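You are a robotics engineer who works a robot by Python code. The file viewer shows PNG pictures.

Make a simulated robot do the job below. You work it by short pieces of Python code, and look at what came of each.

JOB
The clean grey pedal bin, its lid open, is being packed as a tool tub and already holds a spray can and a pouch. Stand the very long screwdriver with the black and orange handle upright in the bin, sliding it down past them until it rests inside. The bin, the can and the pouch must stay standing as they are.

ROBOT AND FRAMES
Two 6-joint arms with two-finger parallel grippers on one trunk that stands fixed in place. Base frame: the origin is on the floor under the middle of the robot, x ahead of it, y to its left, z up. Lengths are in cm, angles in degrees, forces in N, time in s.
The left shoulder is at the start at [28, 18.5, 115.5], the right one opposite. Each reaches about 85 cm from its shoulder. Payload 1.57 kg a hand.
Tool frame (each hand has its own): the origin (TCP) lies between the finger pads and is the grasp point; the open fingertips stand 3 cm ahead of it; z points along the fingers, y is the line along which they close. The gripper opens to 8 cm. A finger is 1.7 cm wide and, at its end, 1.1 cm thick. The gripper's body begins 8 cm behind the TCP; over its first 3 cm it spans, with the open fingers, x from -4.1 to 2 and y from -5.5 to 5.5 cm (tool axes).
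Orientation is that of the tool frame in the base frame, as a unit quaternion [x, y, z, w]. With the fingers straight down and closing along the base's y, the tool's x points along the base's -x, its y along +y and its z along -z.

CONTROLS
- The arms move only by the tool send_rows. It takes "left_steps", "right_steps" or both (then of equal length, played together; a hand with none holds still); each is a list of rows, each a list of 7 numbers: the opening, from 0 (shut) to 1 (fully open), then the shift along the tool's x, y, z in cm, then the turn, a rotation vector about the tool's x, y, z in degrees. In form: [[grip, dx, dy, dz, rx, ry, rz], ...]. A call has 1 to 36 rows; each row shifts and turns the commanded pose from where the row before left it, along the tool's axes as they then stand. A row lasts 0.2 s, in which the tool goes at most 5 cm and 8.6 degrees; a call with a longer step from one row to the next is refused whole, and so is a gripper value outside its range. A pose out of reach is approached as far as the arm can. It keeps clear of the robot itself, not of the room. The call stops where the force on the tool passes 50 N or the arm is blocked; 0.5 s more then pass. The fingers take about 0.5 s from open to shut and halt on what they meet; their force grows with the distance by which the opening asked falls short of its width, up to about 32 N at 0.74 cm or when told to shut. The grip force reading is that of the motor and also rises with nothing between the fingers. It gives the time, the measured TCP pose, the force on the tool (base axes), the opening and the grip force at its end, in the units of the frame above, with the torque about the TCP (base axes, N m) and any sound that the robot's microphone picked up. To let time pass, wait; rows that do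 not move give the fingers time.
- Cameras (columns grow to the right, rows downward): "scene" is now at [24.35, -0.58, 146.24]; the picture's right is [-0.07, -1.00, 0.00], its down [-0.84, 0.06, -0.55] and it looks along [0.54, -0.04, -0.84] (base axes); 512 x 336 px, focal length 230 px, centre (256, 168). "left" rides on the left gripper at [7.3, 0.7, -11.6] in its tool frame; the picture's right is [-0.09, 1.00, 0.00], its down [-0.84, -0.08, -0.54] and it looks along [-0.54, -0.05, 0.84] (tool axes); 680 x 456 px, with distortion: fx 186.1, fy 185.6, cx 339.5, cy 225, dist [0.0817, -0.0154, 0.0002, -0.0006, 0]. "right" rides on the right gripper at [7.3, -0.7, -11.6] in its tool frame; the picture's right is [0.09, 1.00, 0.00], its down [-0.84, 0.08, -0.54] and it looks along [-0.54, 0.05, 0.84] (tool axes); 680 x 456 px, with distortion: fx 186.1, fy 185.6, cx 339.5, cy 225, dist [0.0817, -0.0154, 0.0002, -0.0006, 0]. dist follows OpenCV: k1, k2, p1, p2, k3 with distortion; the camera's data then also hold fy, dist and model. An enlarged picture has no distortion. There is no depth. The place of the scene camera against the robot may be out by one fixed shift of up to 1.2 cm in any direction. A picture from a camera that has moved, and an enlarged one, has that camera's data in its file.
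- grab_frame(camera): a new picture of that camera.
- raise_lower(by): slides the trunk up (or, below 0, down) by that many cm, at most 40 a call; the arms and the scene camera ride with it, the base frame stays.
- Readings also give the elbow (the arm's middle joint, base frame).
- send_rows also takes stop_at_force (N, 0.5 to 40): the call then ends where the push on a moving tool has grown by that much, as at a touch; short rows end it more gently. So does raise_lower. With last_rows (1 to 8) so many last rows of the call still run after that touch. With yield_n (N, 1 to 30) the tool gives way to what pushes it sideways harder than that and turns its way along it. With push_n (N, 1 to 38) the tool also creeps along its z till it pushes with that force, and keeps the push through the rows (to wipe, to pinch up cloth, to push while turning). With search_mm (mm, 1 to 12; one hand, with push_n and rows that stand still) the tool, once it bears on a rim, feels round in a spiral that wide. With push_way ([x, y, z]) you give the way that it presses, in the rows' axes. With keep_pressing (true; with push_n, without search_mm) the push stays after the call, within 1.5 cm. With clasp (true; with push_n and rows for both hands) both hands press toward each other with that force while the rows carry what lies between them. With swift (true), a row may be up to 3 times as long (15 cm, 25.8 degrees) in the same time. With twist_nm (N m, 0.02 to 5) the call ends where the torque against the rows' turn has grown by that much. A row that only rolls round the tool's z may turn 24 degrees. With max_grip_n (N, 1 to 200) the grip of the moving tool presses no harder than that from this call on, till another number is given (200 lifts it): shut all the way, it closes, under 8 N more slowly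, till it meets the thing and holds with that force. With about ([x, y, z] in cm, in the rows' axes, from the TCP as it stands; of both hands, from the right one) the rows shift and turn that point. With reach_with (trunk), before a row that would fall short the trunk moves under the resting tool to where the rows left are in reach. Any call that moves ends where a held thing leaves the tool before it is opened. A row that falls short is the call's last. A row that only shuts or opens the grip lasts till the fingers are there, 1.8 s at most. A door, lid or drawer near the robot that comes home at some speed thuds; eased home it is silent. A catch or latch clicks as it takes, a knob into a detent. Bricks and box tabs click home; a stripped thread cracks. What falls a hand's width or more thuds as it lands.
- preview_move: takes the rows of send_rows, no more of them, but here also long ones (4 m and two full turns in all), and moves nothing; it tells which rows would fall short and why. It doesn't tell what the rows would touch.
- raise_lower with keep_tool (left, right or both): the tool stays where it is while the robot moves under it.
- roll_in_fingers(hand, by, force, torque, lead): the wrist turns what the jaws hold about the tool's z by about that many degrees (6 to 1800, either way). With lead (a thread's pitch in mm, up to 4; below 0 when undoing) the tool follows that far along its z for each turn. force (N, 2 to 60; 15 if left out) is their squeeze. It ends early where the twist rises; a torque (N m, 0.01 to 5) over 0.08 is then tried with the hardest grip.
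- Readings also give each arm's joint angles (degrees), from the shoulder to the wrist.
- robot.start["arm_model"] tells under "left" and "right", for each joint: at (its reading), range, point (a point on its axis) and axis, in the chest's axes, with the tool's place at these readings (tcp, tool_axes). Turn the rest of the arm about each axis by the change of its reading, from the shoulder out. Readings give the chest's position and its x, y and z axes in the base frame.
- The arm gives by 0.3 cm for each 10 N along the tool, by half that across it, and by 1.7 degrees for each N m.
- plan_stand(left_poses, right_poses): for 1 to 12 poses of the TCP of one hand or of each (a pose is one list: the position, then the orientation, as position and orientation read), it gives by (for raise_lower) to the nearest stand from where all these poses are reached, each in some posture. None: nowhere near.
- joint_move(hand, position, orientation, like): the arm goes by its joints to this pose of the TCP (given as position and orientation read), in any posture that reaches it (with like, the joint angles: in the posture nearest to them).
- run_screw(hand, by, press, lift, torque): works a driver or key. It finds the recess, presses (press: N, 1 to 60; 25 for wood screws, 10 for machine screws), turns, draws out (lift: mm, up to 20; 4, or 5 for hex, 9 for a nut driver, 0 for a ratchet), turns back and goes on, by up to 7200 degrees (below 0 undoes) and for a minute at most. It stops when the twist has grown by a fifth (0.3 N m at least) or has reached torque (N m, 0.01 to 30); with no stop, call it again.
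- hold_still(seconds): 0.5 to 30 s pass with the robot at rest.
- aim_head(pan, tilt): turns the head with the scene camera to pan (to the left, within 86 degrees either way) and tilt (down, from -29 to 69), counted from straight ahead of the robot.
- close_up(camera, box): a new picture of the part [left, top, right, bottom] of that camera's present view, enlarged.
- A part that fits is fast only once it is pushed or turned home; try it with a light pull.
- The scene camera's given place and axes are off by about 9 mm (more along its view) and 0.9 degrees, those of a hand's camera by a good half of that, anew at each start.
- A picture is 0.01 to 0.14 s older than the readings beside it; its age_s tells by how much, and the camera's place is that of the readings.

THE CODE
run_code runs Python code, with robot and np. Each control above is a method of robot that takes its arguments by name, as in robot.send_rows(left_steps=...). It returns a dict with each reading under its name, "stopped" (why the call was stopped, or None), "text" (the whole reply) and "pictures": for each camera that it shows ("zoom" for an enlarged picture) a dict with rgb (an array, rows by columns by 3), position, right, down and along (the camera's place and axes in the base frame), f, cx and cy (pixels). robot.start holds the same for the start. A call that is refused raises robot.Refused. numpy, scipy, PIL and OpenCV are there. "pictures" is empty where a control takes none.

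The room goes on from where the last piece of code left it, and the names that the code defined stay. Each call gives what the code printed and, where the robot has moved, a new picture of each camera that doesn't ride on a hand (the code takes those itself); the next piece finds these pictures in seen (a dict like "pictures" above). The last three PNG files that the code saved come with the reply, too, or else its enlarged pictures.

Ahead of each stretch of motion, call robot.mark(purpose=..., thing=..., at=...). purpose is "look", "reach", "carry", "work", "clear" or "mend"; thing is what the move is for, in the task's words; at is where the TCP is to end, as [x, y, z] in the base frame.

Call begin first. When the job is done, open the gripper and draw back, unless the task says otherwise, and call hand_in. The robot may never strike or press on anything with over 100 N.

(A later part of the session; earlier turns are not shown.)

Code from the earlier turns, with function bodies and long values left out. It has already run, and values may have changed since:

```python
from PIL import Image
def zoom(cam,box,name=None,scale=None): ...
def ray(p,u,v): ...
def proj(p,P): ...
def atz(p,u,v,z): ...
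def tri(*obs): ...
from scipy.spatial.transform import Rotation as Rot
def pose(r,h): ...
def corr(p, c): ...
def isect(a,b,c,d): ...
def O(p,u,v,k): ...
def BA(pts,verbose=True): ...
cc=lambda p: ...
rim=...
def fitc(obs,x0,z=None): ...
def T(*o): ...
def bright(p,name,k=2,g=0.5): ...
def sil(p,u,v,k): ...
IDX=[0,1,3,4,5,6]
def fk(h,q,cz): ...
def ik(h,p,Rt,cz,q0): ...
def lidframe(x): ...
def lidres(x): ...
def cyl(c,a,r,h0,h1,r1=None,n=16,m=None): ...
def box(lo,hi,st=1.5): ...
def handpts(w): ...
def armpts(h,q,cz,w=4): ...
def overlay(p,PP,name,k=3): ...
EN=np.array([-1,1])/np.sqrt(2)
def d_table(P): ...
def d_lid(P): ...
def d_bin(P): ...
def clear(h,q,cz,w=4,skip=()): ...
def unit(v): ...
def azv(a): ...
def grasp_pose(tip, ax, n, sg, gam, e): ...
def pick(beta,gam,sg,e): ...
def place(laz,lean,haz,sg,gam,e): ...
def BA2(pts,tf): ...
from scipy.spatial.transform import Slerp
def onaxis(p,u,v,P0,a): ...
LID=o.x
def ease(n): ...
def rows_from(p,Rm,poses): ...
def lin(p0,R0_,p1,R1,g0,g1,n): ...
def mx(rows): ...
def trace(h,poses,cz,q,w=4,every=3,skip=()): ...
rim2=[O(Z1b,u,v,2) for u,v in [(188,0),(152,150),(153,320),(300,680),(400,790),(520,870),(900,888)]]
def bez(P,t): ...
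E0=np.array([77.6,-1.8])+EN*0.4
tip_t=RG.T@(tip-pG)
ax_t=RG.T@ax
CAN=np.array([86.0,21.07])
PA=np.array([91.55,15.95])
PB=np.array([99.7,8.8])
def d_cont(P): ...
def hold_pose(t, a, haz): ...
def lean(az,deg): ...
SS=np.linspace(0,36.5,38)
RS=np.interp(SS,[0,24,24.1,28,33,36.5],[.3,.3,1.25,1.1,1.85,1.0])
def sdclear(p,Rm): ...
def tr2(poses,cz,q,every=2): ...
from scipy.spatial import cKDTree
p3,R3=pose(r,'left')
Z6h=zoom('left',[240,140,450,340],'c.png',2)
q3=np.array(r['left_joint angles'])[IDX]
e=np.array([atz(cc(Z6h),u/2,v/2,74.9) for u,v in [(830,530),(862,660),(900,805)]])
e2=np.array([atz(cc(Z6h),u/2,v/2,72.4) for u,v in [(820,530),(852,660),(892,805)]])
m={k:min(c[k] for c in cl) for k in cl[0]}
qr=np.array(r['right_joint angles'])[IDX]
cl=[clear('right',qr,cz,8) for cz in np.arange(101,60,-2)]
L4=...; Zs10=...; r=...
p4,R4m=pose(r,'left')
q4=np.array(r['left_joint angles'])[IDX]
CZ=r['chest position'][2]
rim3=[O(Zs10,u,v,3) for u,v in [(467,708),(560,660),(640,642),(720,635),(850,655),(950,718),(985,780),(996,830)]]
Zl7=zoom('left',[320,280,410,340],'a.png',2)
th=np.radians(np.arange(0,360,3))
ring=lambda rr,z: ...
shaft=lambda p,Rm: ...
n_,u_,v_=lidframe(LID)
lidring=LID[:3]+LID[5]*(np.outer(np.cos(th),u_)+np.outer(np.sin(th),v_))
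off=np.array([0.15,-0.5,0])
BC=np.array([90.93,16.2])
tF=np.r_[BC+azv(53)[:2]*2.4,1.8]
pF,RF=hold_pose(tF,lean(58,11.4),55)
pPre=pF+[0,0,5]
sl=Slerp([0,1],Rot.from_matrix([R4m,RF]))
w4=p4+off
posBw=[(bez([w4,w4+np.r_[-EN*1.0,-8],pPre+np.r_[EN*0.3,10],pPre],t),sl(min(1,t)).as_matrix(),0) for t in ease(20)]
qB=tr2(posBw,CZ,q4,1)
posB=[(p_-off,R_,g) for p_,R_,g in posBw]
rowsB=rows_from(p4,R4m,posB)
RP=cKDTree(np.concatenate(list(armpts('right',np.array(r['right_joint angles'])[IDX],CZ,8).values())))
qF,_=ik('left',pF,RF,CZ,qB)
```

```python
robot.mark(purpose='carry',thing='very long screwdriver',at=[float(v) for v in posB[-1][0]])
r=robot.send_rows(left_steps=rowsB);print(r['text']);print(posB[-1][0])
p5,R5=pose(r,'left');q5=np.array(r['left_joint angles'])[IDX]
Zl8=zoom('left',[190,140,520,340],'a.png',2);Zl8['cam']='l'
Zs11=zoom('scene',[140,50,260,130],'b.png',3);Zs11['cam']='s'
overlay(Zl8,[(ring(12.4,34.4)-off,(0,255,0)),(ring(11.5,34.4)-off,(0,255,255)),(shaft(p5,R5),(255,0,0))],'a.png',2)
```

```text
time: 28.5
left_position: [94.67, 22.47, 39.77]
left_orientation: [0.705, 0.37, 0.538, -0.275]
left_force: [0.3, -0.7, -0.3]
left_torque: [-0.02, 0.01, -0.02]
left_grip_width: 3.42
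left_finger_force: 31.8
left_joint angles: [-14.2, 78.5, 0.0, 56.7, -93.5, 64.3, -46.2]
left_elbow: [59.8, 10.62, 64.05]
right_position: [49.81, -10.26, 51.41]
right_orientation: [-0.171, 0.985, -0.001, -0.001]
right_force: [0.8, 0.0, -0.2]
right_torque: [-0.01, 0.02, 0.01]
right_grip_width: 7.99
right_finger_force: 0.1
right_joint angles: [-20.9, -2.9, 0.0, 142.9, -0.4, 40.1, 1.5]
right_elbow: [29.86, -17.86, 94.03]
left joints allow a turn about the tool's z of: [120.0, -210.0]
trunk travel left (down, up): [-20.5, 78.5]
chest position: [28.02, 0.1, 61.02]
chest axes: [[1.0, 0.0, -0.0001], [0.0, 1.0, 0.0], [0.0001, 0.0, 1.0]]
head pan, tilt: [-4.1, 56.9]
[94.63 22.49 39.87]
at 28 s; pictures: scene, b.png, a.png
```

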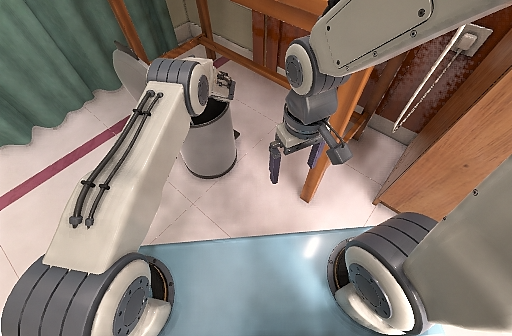

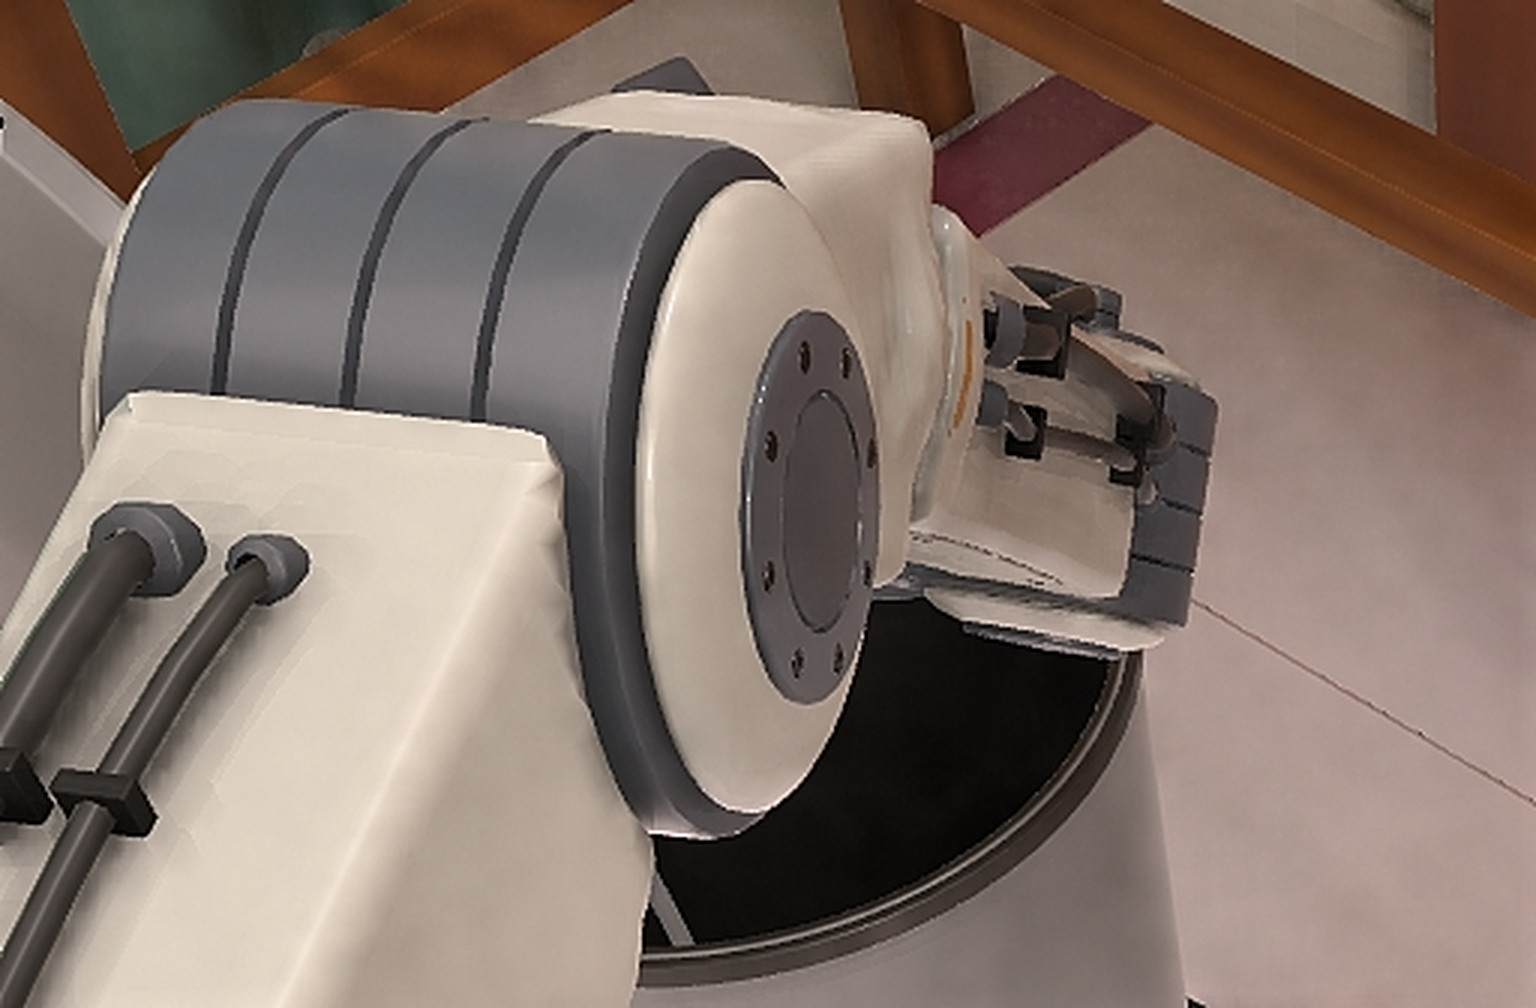

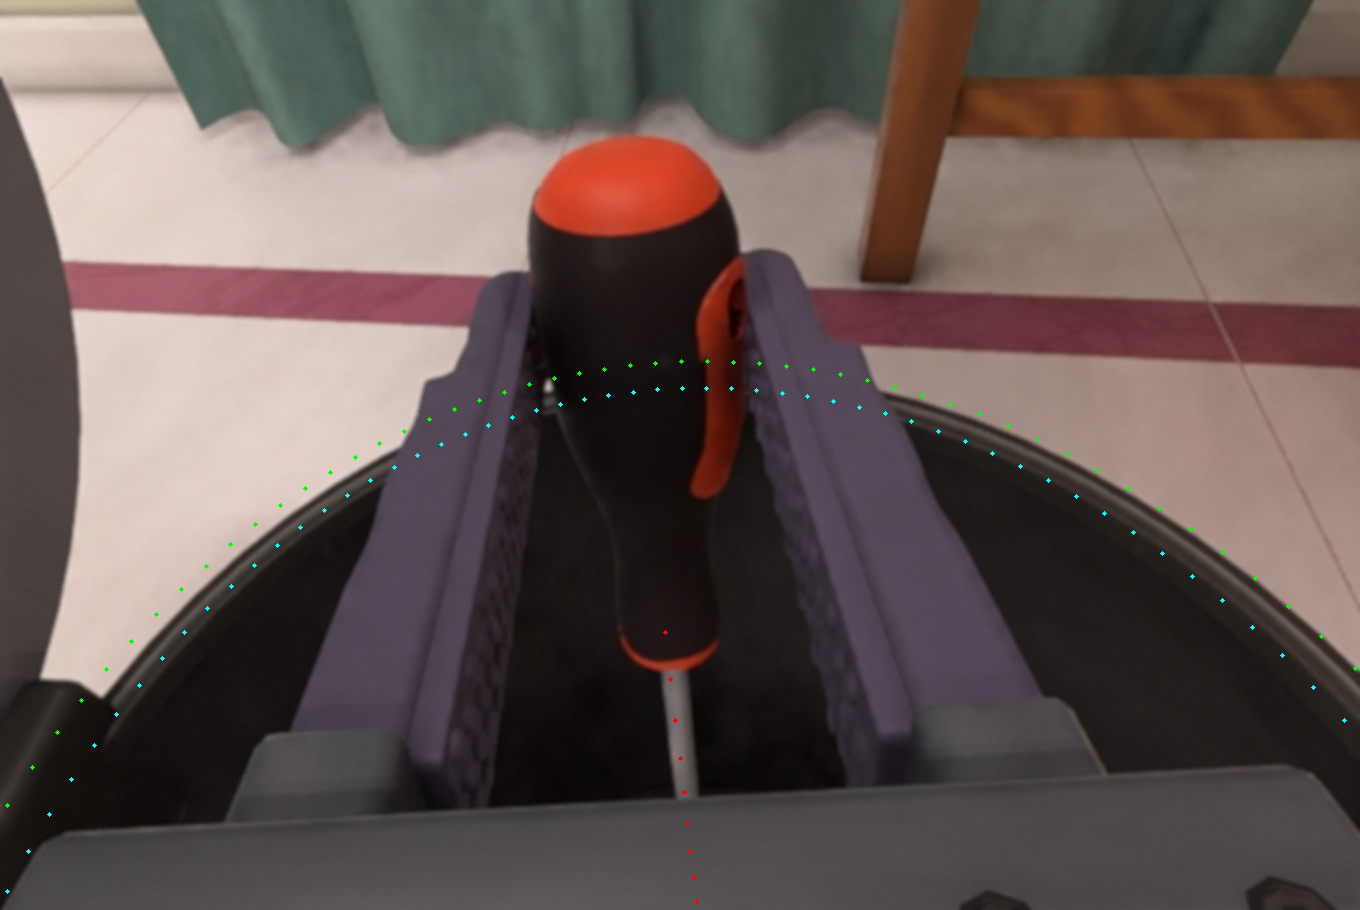

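```python
rim4=[O(Zl8,u,v,2) for u,v in [(103,697),(170,614),(240,553),(310,503),(396,455),(885,392),(960,412),(1040,443),(1130,490),(1220,550),(1300,614),(1358,670)]]
for z in (34.0,34.4,34.8): print(z,fitc(rim4,[91,16,12.3],z))
print(fitc(rim4+[O(Zl7,u,v,2) for u,v in [(323,626),(400,562),(480,505),(565,458),(700,408),(850,379),(950,374),(1060,379)]],[91,16,12.3,34.4]))
Zl9=zoom('left',[150,220,530,330]);Zl9['cam']='l'
L5=robot.grab_frame(camera='left')['pictures']['left'];L5['cam']='l'
overlay(L5,[(ring(12.4,34.4),(0,255,0))],'a.png',2)
print(proj(cc(Zs11),shaft(p5,R5))*3)
```

```text
34.0 (array([90.77, 16.28, 12.74]), array([-0.02,  0.12,  0.04, -0.04, -0.15, -0.01,  0.04,  0.06,  0.05,
        0.01, -0.02, -0.09]))
34.4 (array([90.75, 16.25, 12.4 ]), array([-0.02,  0.12,  0.04, -0.04, -0.15, -0.01,  0.04,  0.06,  0.05,
        0.01, -0.02, -0.08]))
34.8 (array([90.73, 16.22, 12.06]), array([-0.02,  0.11,  0.04, -0.04, -0.14, -0.01,  0.04,  0.06,  0.05,
        0.01, -0.02, -0.08]))
(array([90.77, 16.28, 12.7 , 34.04]), array([-0.02,  0.12,  0.04, -0.05, -0.15, -0.01,  0.05,  0.07,  0.05,
        0.01, -0.02, -0.08,  0.01, -0.01,  0.02,  0.03,  0.01, -0.01,
       -0.02, -0.02]))
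[[ 812.93 1214.86]
 [ 792.98 1177.57]
 [ 772.42 1139.17]
 [ 751.23 1099.59]
 [ 729.38 1058.78]
 [ 706.85 1016.68]
 [ 683.6   973.24]
 [ 659.59  928.39]
 [ 634.78  882.05]
 [ 609.14  834.16]
 [ 582.63  784.62]
 [ 555.19  733.36]
 [ 526.78  680.29]]
at 28 s; pictures: a.png
```

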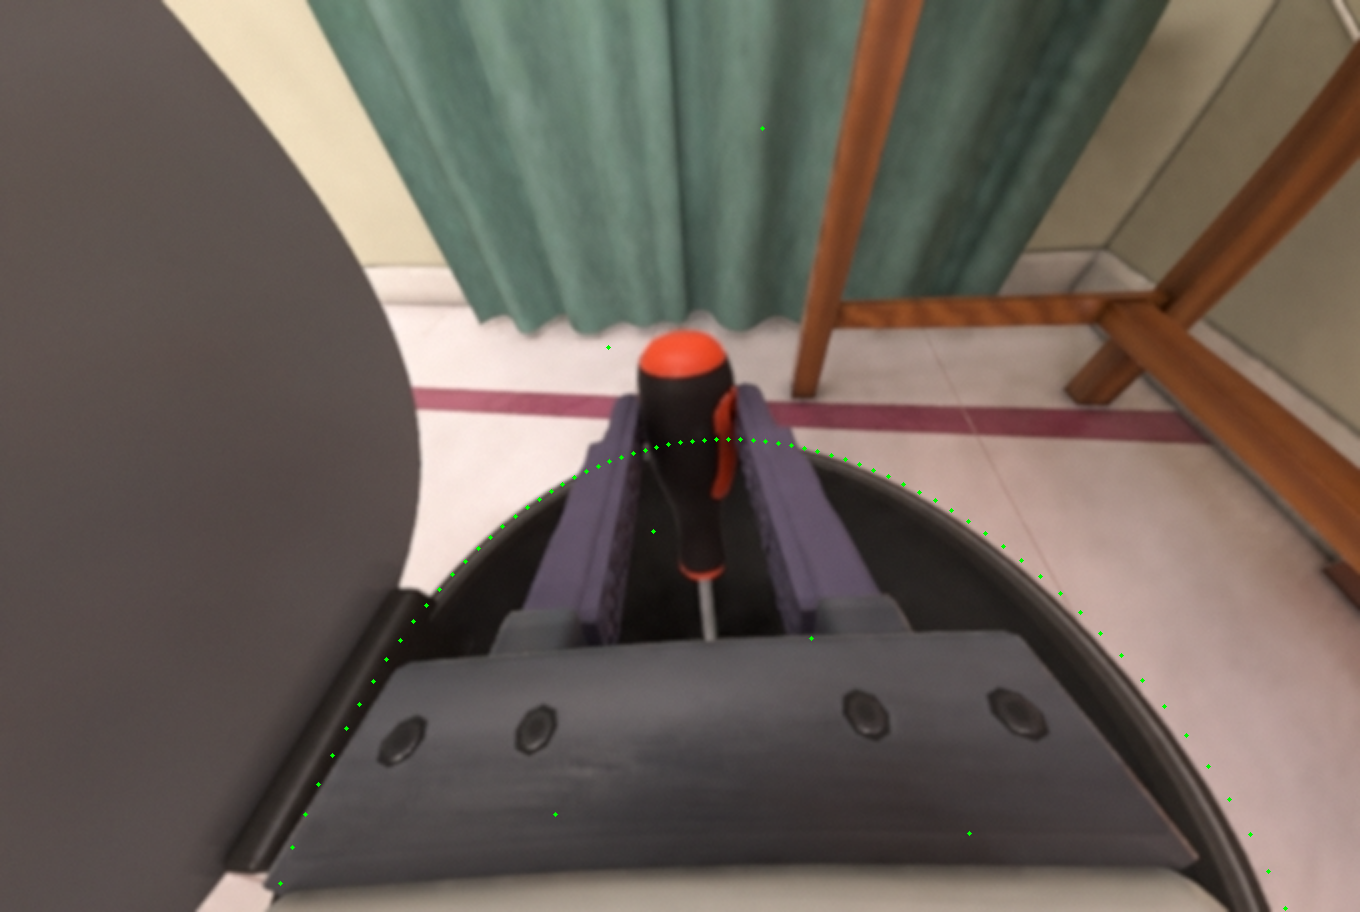

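```python
BH=np.array([90.76,16.26])
t5=p5+R5@tip_t;print(t5,t5[:2]-BH)
dz=np.cumsum([.3,.5,.5,.5,.5,.45,.4,.3,.25,.2]+[.15]*16);print(dz[-1])
inw=-azv(58)*0.2
pos=[(p5+inw*min(1,d/3)-[0,0,d],R5,0) for d in dz]
rows=rows_from(p5,R5,pos)
robot.mark(purpose='carry',thing='very long screwdriver',at=[float(v) for v in p5+inw-[0,0,5]])
r=robot.send_rows(left_steps=rows,stop_at_force=3);print(r['text'])
p6,R6=pose(r,'left');print('tip',p6+R6@tip_t)
Zl10=zoom('left',[190,120,520,340],'a.png',2);Zl10['cam']='l'
Zs12=zoom('scene',[170,80,250,140],'b.png',3);Zs12['cam']='s'
```

```text
[92.33 18.65  6.69] [1.57 2.39]
6.300000000000005
time: 32.5
left_position: [94.62, 22.24, 35.16]
left_orientation: [0.705, 0.37, 0.538, -0.276]
left_force: [0.8, 0.1, 0.7]
left_torque: [-0.04, 0.05, 0.04]
left_grip_width: 3.42
left_finger_force: 31.6
left_joint angles: [-14.4, 86.2, 0.0, 49.6, -93.6, 64.4, -45.8]
left_elbow: [60.06, 10.35, 59.48]
right_position: [49.8, -10.26, 51.4]
right_orientation: [-0.171, 0.985, -0.001, -0.001]
right_force: [0.5, -0.3, -0.8]
right_torque: [0.0, 0.02, 0.04]
right_grip_width: 7.99
right_finger_force: 0.1
right_joint angles: [-20.9, -2.9, 0.0, 142.9, -0.4, 40.1, 1.5]
right_elbow: [30.0, -17.97, 93.95]
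left joints allow a turn about the tool's z of: [120.0, -210.0]
trunk travel left (down, up): [-20.5, 78.5]
chest position: [28.01, 0.1, 61.02]
chest axes: [[1.0, 0.0, -0.0001], [0.0, 1.0, 0.0], [0.0001, 0.0, 1.0]]
head pan, tilt: [-4.0, 56.9]
stopped in row 18 (left hand): the force on the tool changed by as much as was asked; the commanded pose now lies on the row's line, as far along as the tool got
tip [92.26 18.46  2.08]
at 33 s; pictures: scene, a.png, b.png
```

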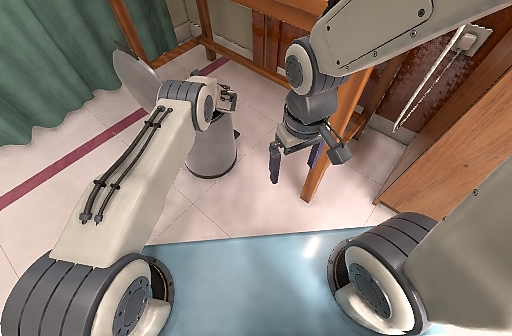

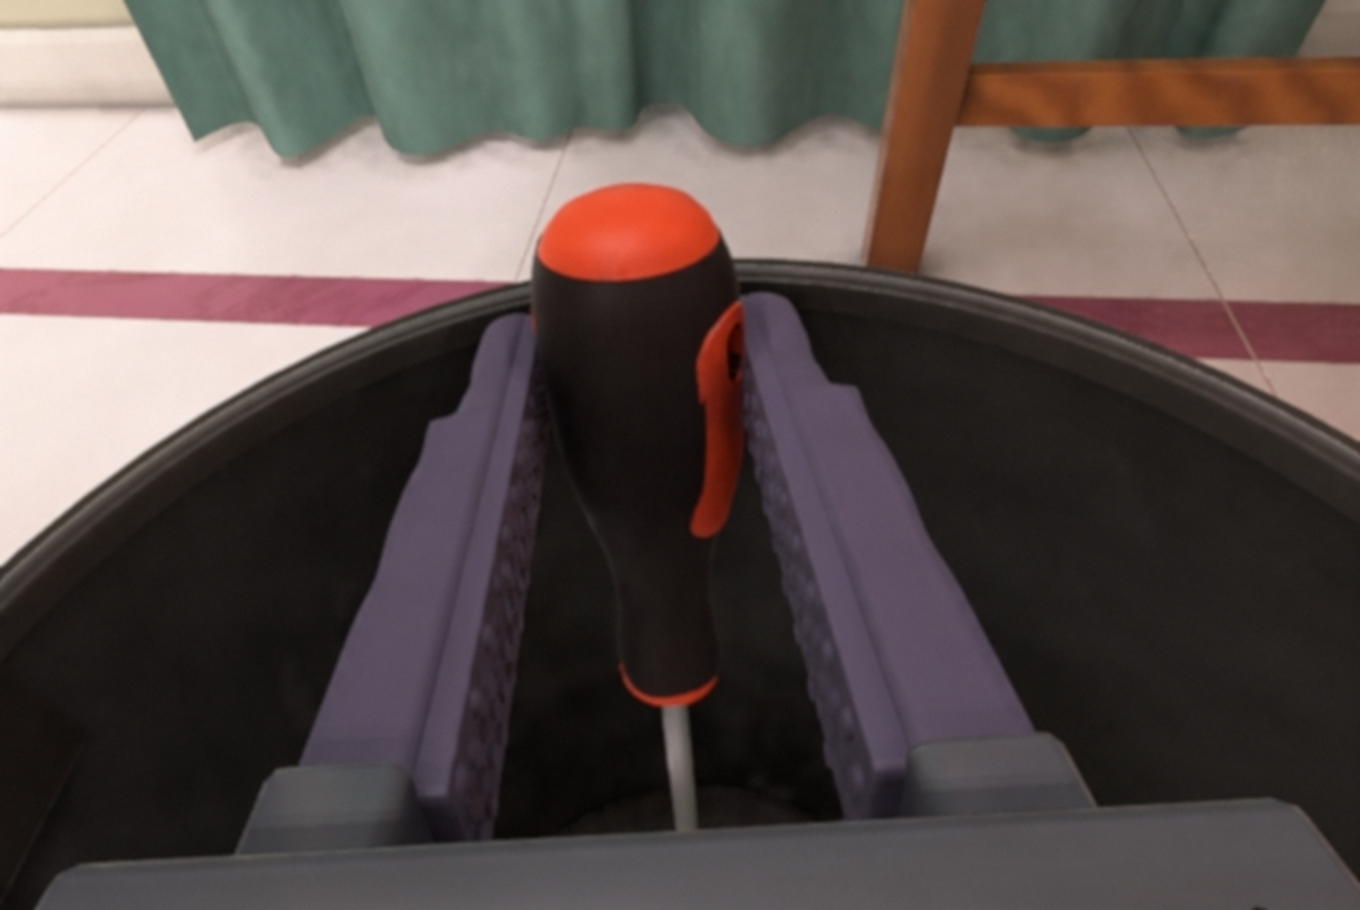

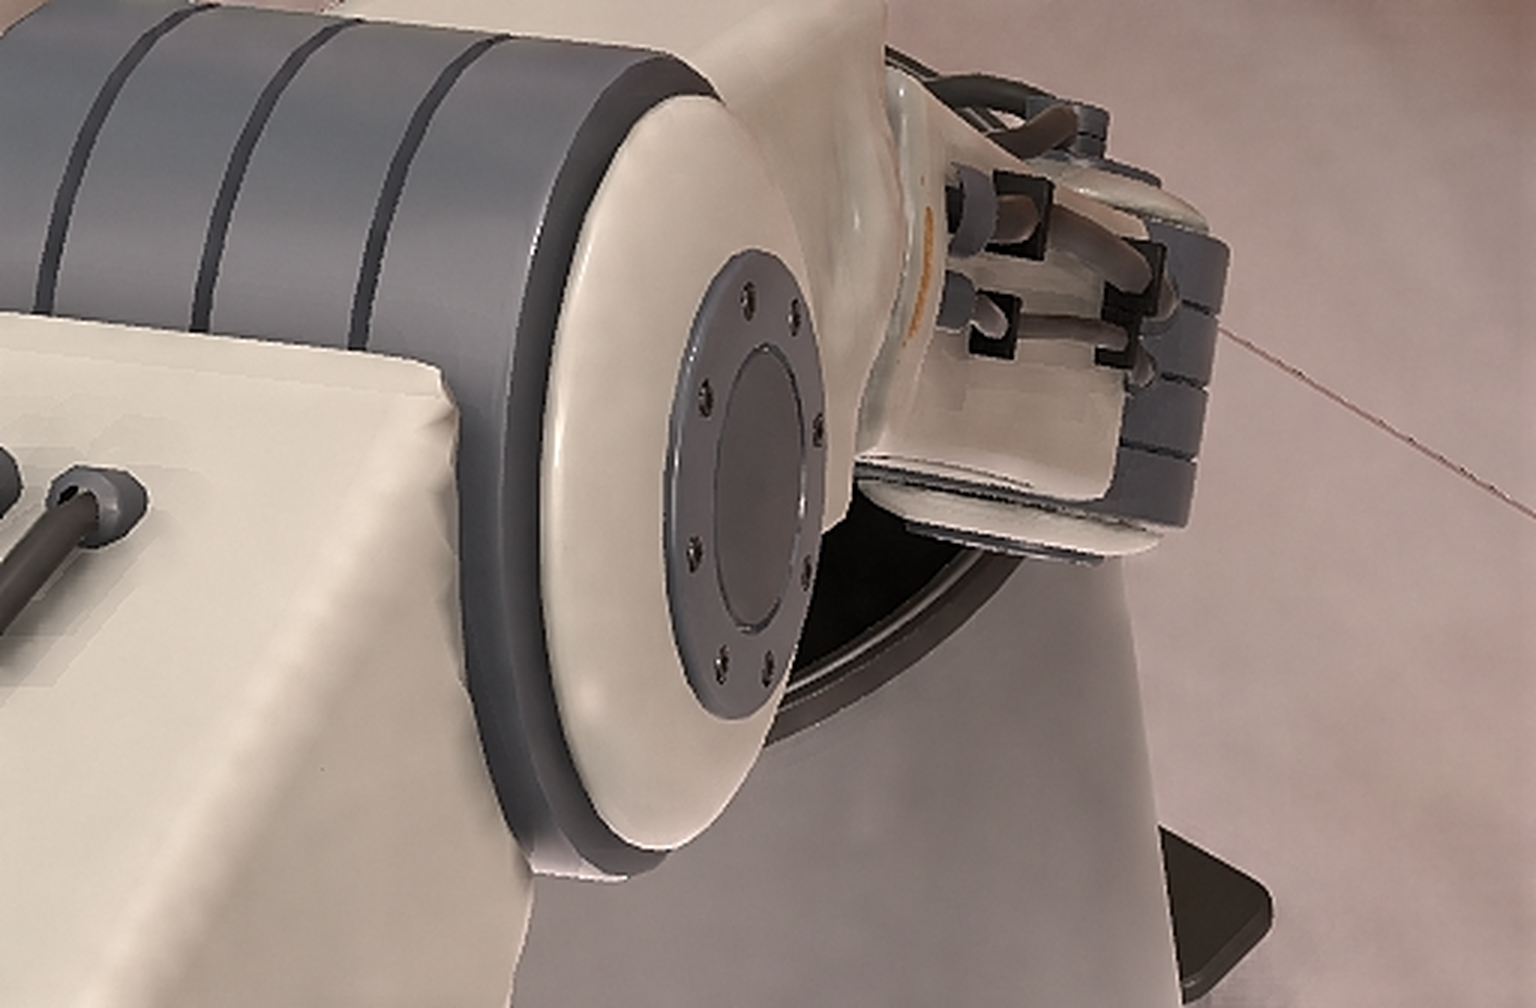

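```python
robot.mark(purpose='clear',thing='very long screwdriver',at=[float(v) for v in p6])
rows=[[g,0,0,0,0,0,0] for g in (0.38,0.44,0.50,0.56,0.62,0.62,0.62,0.62,0.62)]
r=robot.send_rows(left_steps=rows);print(r['text'])
Zl11=zoom('left',[190,120,520,340],'a.png',2);Zl11['cam']='l'
import time;time.sleep(1.5)
Zl12=zoom('left',[190,120,520,340],'b.png',2);Zl12['cam']='l'
```

```text
time: 34.9
left_position: [94.62, 22.23, 35.15]
left_orientation: [0.706, 0.369, 0.538, -0.275]
left_force: [-0.2, -0.2, 0.0]
left_mean force: [0.04, -0.04, 0.3]
left_torque: [0.01, 0.01, -0.01]
left_grip_width: 4.94
left_finger_force: 0.0
left_joint angles: [-14.4, 86.2, 0.0, 49.5, -93.6, 64.4, -45.8]
left_elbow: [60.06, 10.35, 59.48]
right_position: [49.81, -10.26, 51.41]
right_orientation: [-0.171, 0.985, -0.001, -0.001]
right_force: [0.3, 0.5, 0.5]
right_mean force: [0.07, -0.04, -0.08]
right_torque: [-0.01, -0.02, 0.03]
right_grip_width: 7.99
right_finger_force: 0.1
right_joint angles: [-20.9, -2.9, 0.0, 142.9, -0.4, 40.1, 1.5]
right_elbow: [29.69, -17.75, 94.28]
left joints allow a turn about the tool's z of: [120.0, -210.0]
trunk travel left (down, up): [-20.5, 78.5]
chest position: [28.02, 0.1, 61.03]
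chest axes: [[1.0, 0.0, -0.0001], [0.0, 1.0, 0.0], [0.0001, 0.0, 1.0]]
head pan, tilt: [-4.0, 56.9]
at 35 s; pictures: scene, a.png, b.png
```

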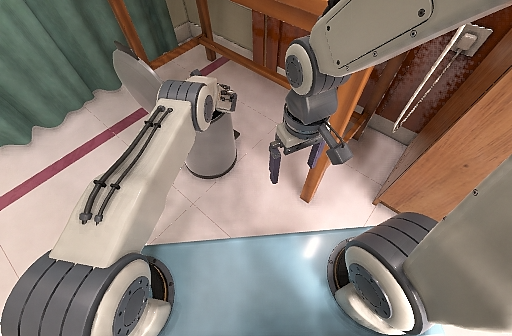

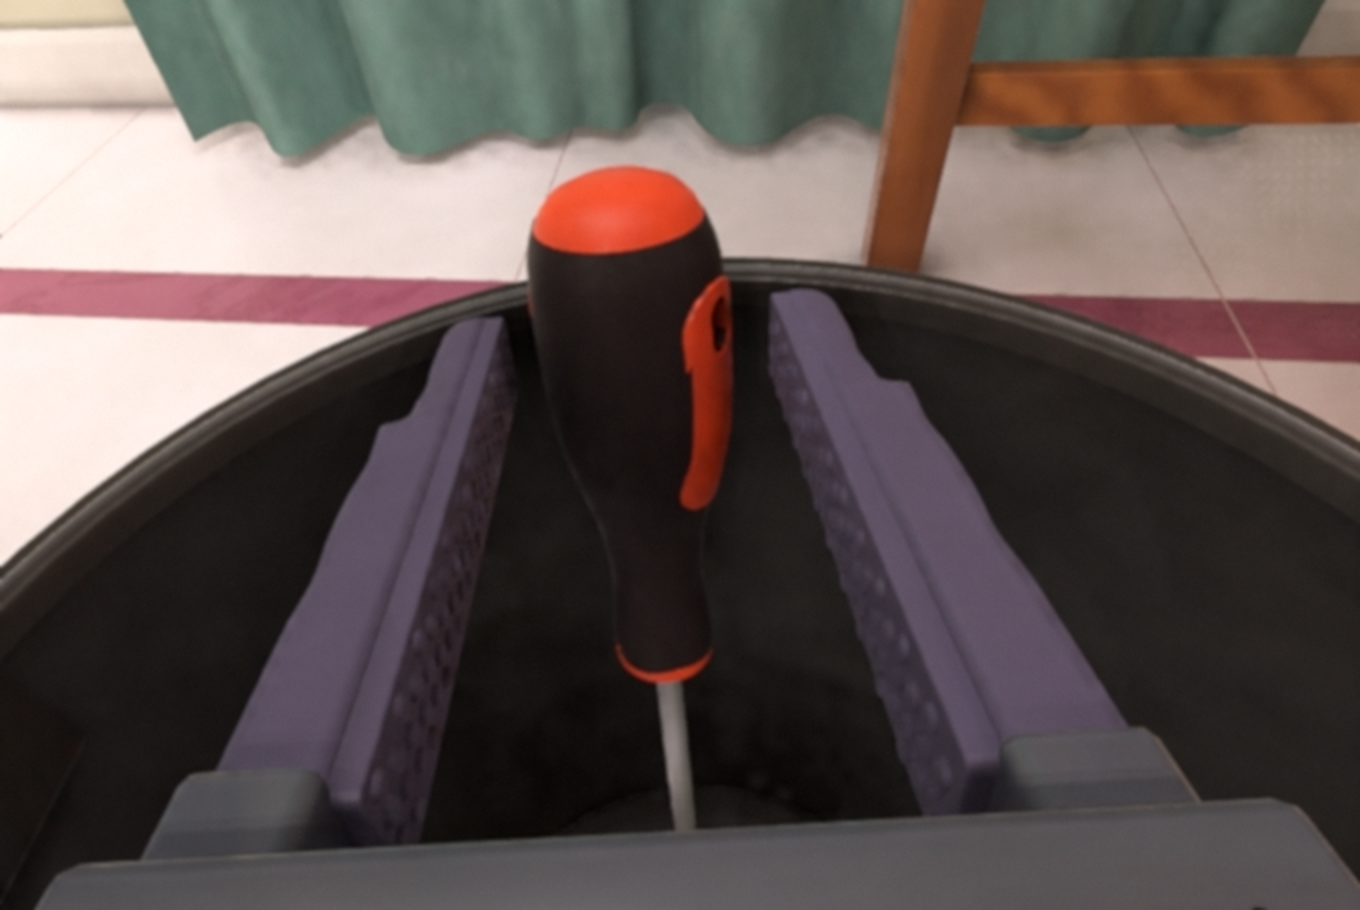

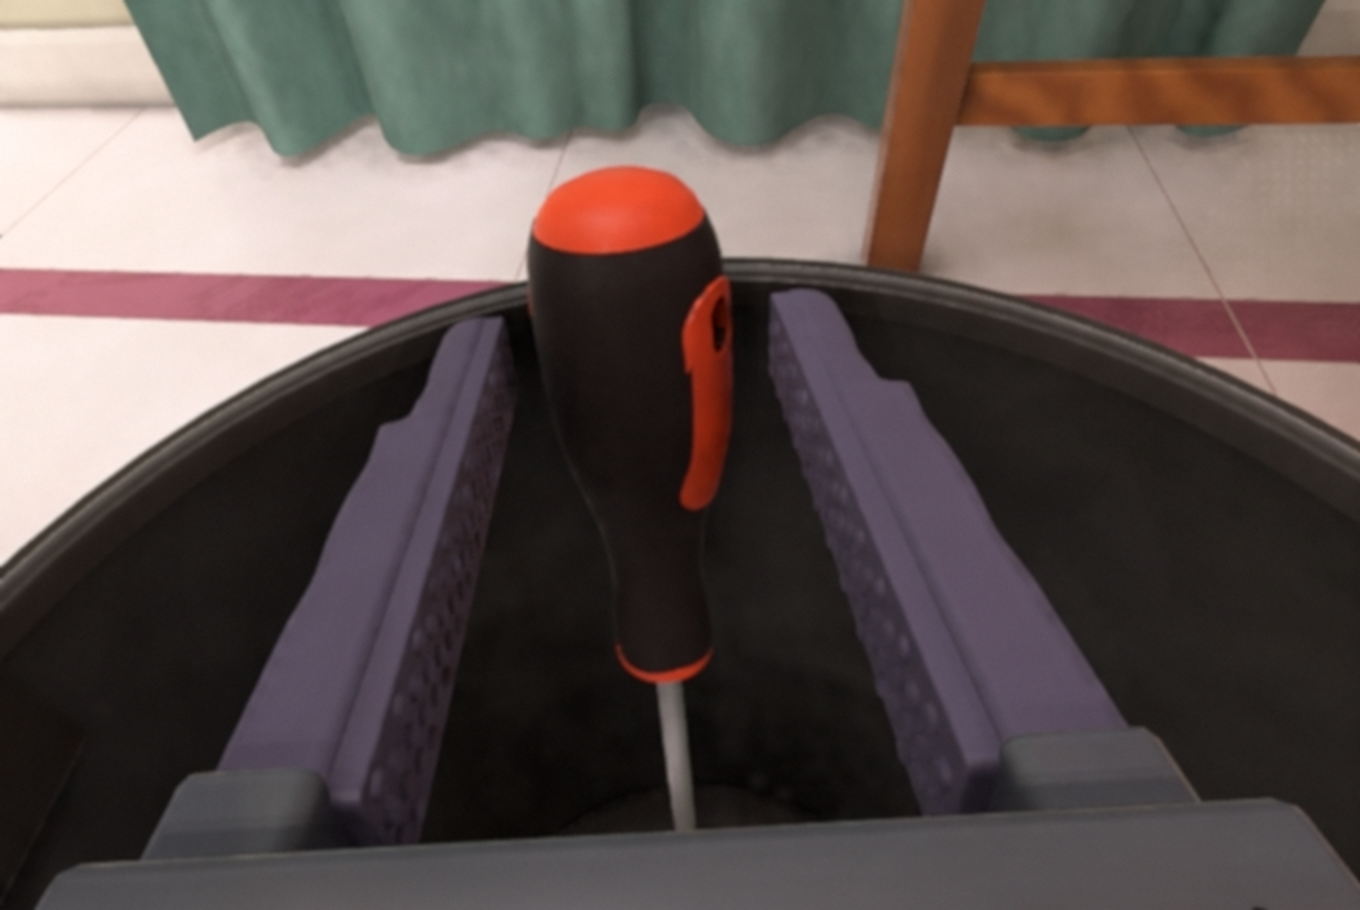

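```python
p7,R7=pose(r,'left');q7=np.array(r['left_joint angles'])[IDX]
def toolR(az,pitch):
    z=azv(az)*np.cos(np.radians(pitch))-np.array([0,0,np.sin(np.radians(pitch))]);x=unit(np.array([0,0,1.])-z*z[2]);return np.c_[x,np.cross(z,x),z]
pE=np.array([86.5,13.5,48.]);RE=toolR(48,27)
sl=Slerp([0,1],Rot.from_matrix([R7,RE]))
pos=[(bez([p7,p7-R7[:,2]*6+[0,0,1.5],pE-[0,0,4],pE],t),sl(min(1,t**1.3)).as_matrix(),float(np.interp(t,[0.2,0.7],[0.62,1]))) for t in ease(14)]
SD=(tip_t+np.outer(SS,ax_t))@R7.T+p7+np.outer(SS/33*0.7,azv(58))
RP=cKDTree(np.concatenate(list(armpts('right',np.array(r['right_joint angles'])[IDX],CZ,8).values())))
q=q7;ok=True
for p_,R_,g in pos:
    q,err=ik('left',p_,R_,CZ,q);c=clear('left',q,CZ,8*g);A=np.concatenate(list(armpts('left',q,CZ,8*g).values()))
    dd=(cKDTree(A).query(SD)[0]-RS).min();dr=RP.query(A)[0].min()
    print(p_.round(1),q.round(0),round(err,2),list(c.values()),round(dd,1),round(dr,1))
    ok&=c['table'][0]>2.5 and c['lid'][0]>2.5 and c['bin'][0]>0.5 and dd>0.3 and dr>4
rows=rows_from(p7,R7,pos);pv=robot.preview_move(left_steps=rows)['text'];print(pv,ok)
if ok and 'every row is in reach' in pv:
    robot.mark(purpose='clear',thing='very long screwdriver',at=[float(v) for v in pE])
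    r=robot.send_rows(left_steps=rows);print(r['text'])
    L6=robot.grab_frame(camera='left')['pictures']['left'];L6['cam']='l'
    Image.fromarray(L6['rgb']).resize((1360,912),Image.LANCZOS).save('a.png')
    Zl13=zoom('left',[220,150,490,330]);Zl13['cam']='l';bright(Zl13,'b.png',2,0.6)
    Zs13=zoom('scene',[110,30,270,190],'c.png',3);Zs13['cam']='s'
```

```text
[94.5 22.  35.3] [-15.  86.  51. -94.  64. -45.] 0.0 [(14.5, 'fore'), (4.0, 'fore'), (1.0, 'finger')] 0.6 9.5
[94.1 21.5 35.7] [-15.  84.  53. -94.  65. -44.] 0.0 [(14.0, 'fore'), (4.6, 'fore'), (1.7, 'finger')] 0.7 9.1
[93.3 20.5 36.4] [-16.  82.  57. -93.  65. -43.] 0.0 [(13.0, 'fore'), (5.6, 'fore'), (2.3, 'body')] 1.4 8.6
[92.3 19.3 37.5] [-18.  78.  62. -93.  65. -41.] 0.0 [(11.9, 'fore'), (6.7, 'body'), (2.8, 'body')] 2.9 7.9
[91.3 18.2 38.7] [-19.  75.  67. -92.  65. -40.] 0.0 [(10.7, 'fore'), (6.6, 'body'), (3.6, 'body')] 4.7 7.2
[90.3 17.1 39.9] [-20.  71.  72. -91.  65. -39.] 0.0 [(9.7, 'cam'), (6.6, 'body'), (4.5, 'body')] 6.5 6.6
[89.3 16.1 41.2] [-21.  68.  76. -91.  64. -39.] 0.0 [(8.3, 'cam'), (6.5, 'body'), (6.0, 'body')] 8.3 6.1
[88.4 15.3 42.6] [-22.  64.  80. -90.  63. -39.] 0.0 [(6.9, 'cam'), (6.2, 'finger'), (7.5, 'body')] 10.0 6.3
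[87.7 14.6 43.9] [-23.  61.  83. -89.  62. -40.] 0.0 [(5.7, 'cam'), (5.9, 'finger'), (9.0, 'body')] 11.5 6.2
[87.1 14.  45.2] [-24.  58.  85. -88.  61. -41.] 0.0 [(4.6, 'cam'), (5.8, 'finger'), (10.2, 'finger')] 12.8 6.0
[86.7 13.7 46.5] [-24.  55.  87. -87.  60. -42.] 0.0 [(4.0, 'cam'), (5.8, 'finger'), (11.1, 'finger')] 13.8 6.0
[86.5 13.5 47.3] [-24.  53.  88. -86.  59. -44.] 0.0 [(3.6, 'wrist'), (5.8, 'finger'), (11.9, 'finger')] 14.4 5.8
[86.5 13.5 47.8] [-24.  52.  89. -85.  58. -45.] 0.0 [(3.2, 'wrist'), (5.9, 'finger'), (12.3, 'finger')] 14.6 5.9
[86.5 13.5 48. ] [-24.  52.  89. -85.  58. -45.] 0.0 [(3.1, 'wrist'), (5.9, 'finger'), (12.5, 'finger')] 14.7 5.9
every row is in reach True
time: 38.1
left_position: [86.5, 13.57, 48.09]
left_orientation: [0.778, 0.349, 0.477, -0.212]
left_force: [0.7, -0.5, 0.0]
left_torque: [0.01, -0.01, -0.03]
left_grip_width: 7.95
left_finger_force: 0.1
left_joint angles: [-23.8, 51.8, 0.0, 88.7, -84.9, 58.3, -45.1]
left_elbow: [53.67, 7.08, 78.71]
right_position: [49.81, -10.26, 51.41]
right_orientation: [-0.171, 0.985, -0.001, -0.001]
right_force: [-0.5, 0.1, -0.7]
right_torque: [0.0, 0.02, 0.0]
right_grip_width: 7.99
right_finger_force: 0.0
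right_joint angles: [-20.9, -2.9, 0.0, 142.9, -0.4, 40.1, 1.5]
right_elbow: [29.69, -17.75, 94.28]
left joints allow a turn about the tool's z of: [120.0, -210.0]
trunk travel left (down, up): [-20.5, 78.5]
chest position: [28.01, 0.1, 61.03]
chest axes: [[1.0, 0.0, -0.0001], [0.0, 1.0, 0.0], [0.0001, 0.0, 1.0]]
head pan, tilt: [-4.0, 56.9]
at 38 s; pictures: scene, a.png, b.png, c.png
```

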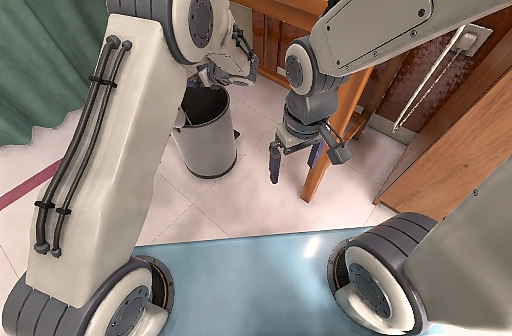

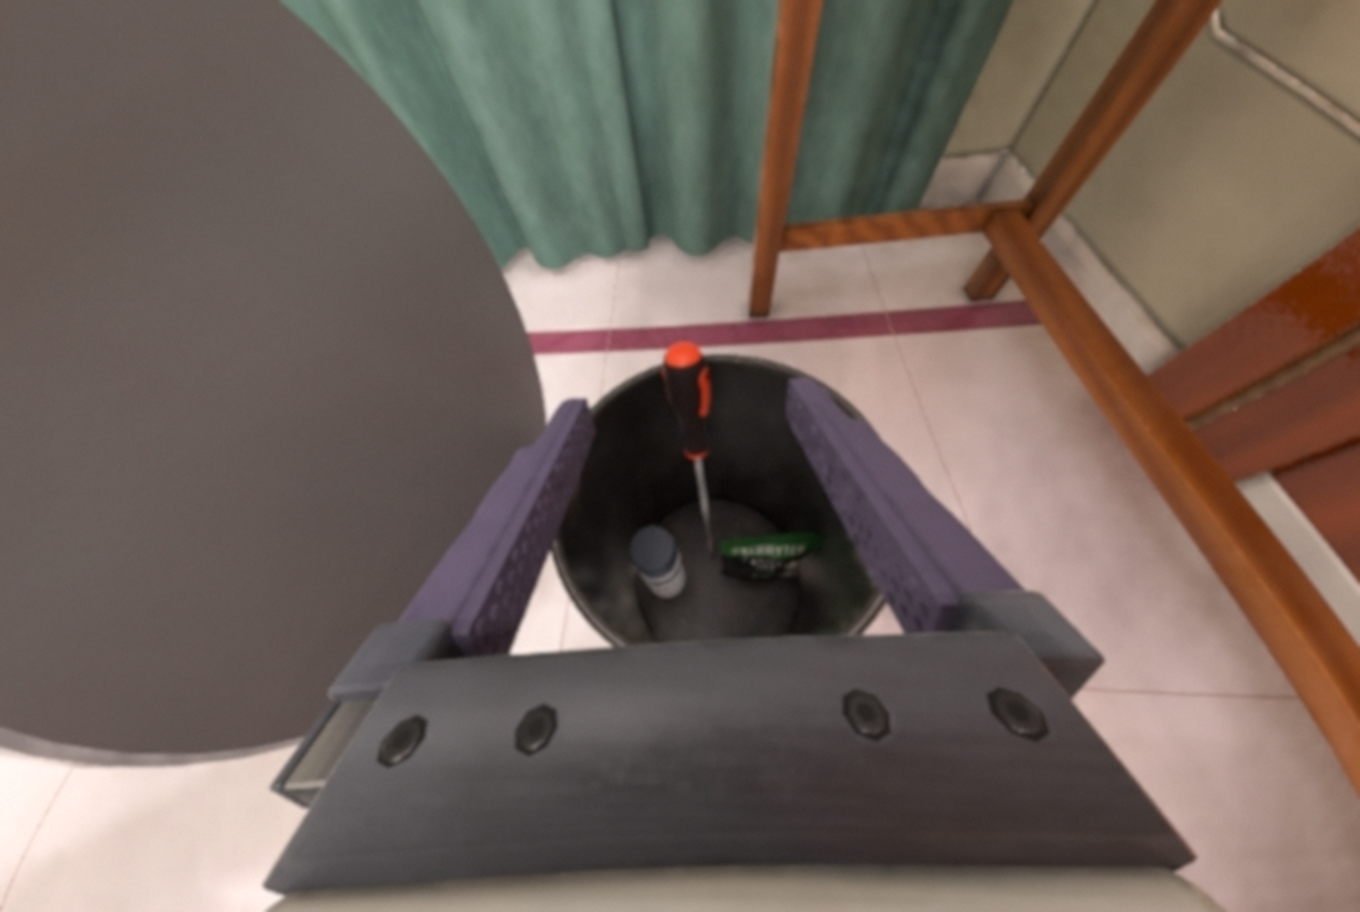

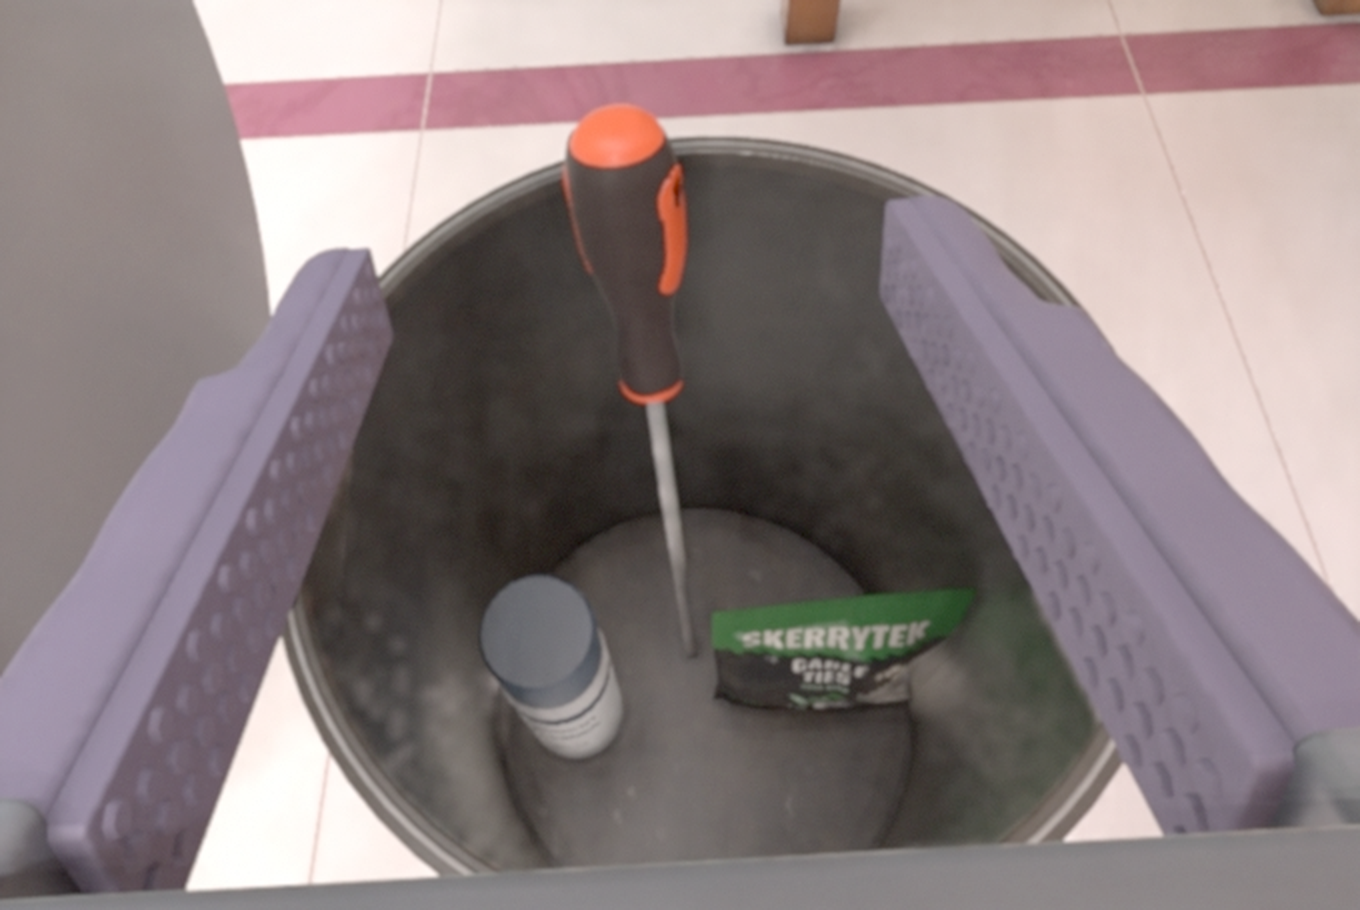

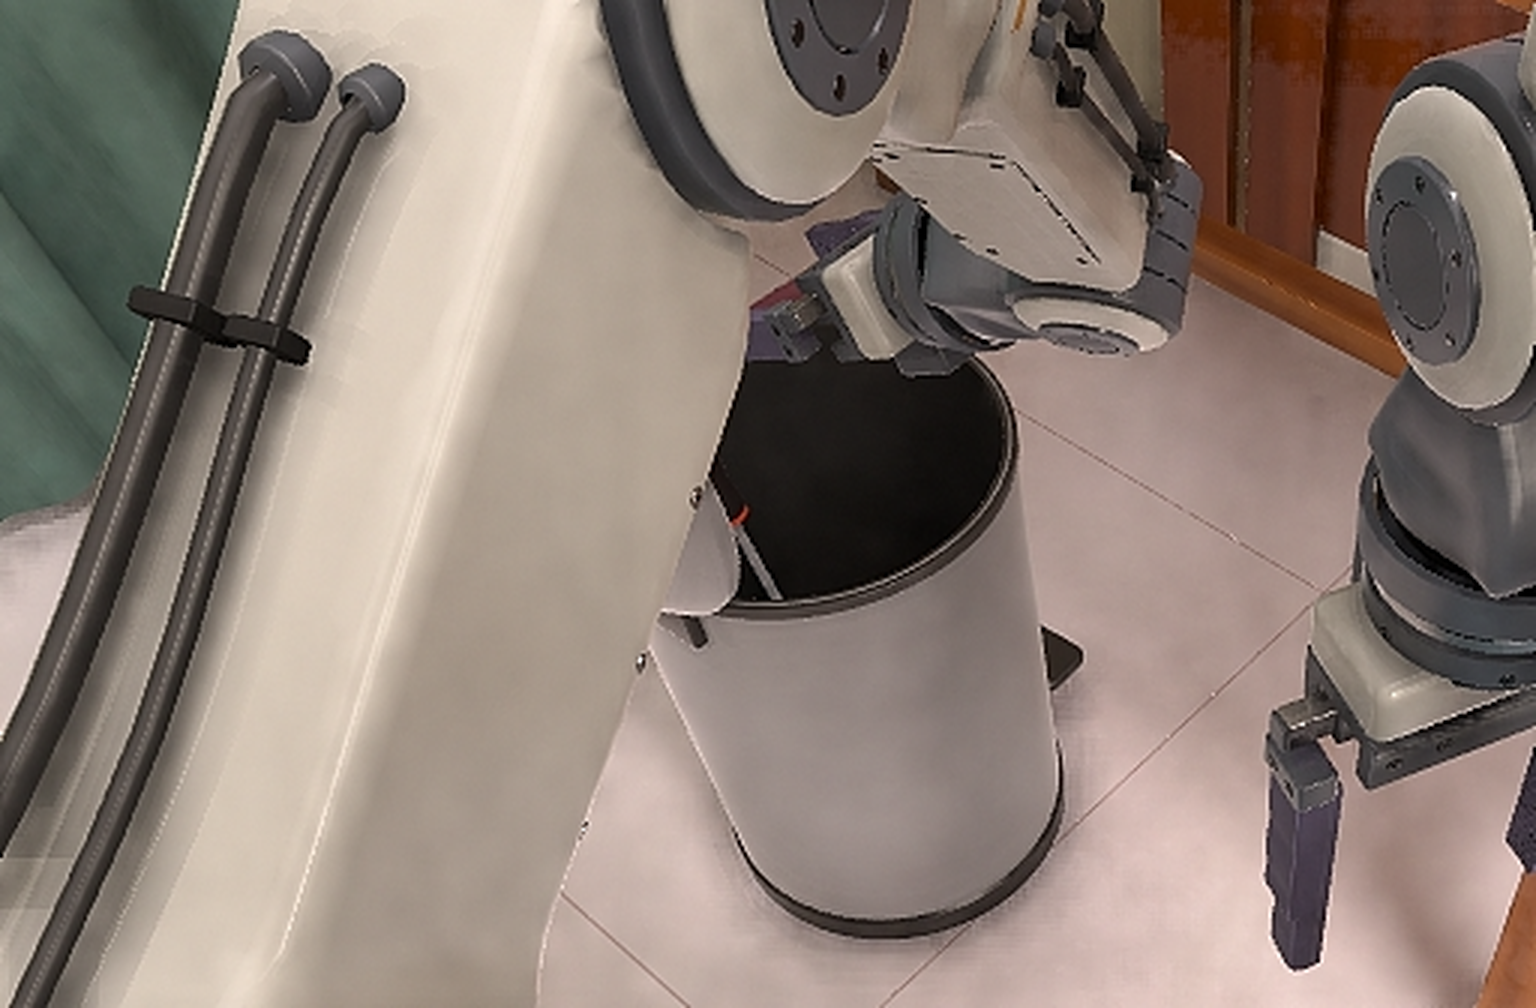

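```python
tp=atz(cc(Zl13),692/2,655/2,2.0);cl_=T(O(Zl13,652,383,2),O(Zs13,733,518,3))
v=cl_[0]-tp;print('tip',tp,'collar',cl_,'lean',np.degrees(np.arccos(v[2]/np.linalg.norm(v))),np.linalg.norm(v))
print('can top',atz(cc(Zl13),538/2,632/2,18.1),'was',CAN)
print('pouch corners',atz(cc(Zl13),712/2,613/2,18.6),atz(cc(Zl13),973/2,590/2,18.6),'were',PA,PB)
print('bin base',fitc([O(Zs13,u,v,3) for u,v in [(738,850),(780,905),(870,938),(960,922),(1030,870),(1062,790)]],[91,16,12.5],0.3)[0])
r2=robot.hold_still(seconds=2);print(r2['left_mean force'] if 'left_mean force' in r2 else r2['text'])
Zl14=zoom('left',[220,150,490,330]);bright(Zl14,'a.png',2,0.6)
```

```text
tip [92.39 18.56  2.  ] collar (array([94.83, 22.54, 26.09]), [0.08, 0.08]) lean 10.961638242412716 24.539145928363194
can top [85.64 21.09 18.1 ] was [86.   21.07]
pouch corners [91.32 16.16 18.6 ] [99.58  8.97 18.6 ] were [91.55 15.95] [99.7  8.8]
bin base [91.11 16.5  12.49]
[0.03, 0.16, 0.02]
at 40 s; pictures: scene, a.png
```

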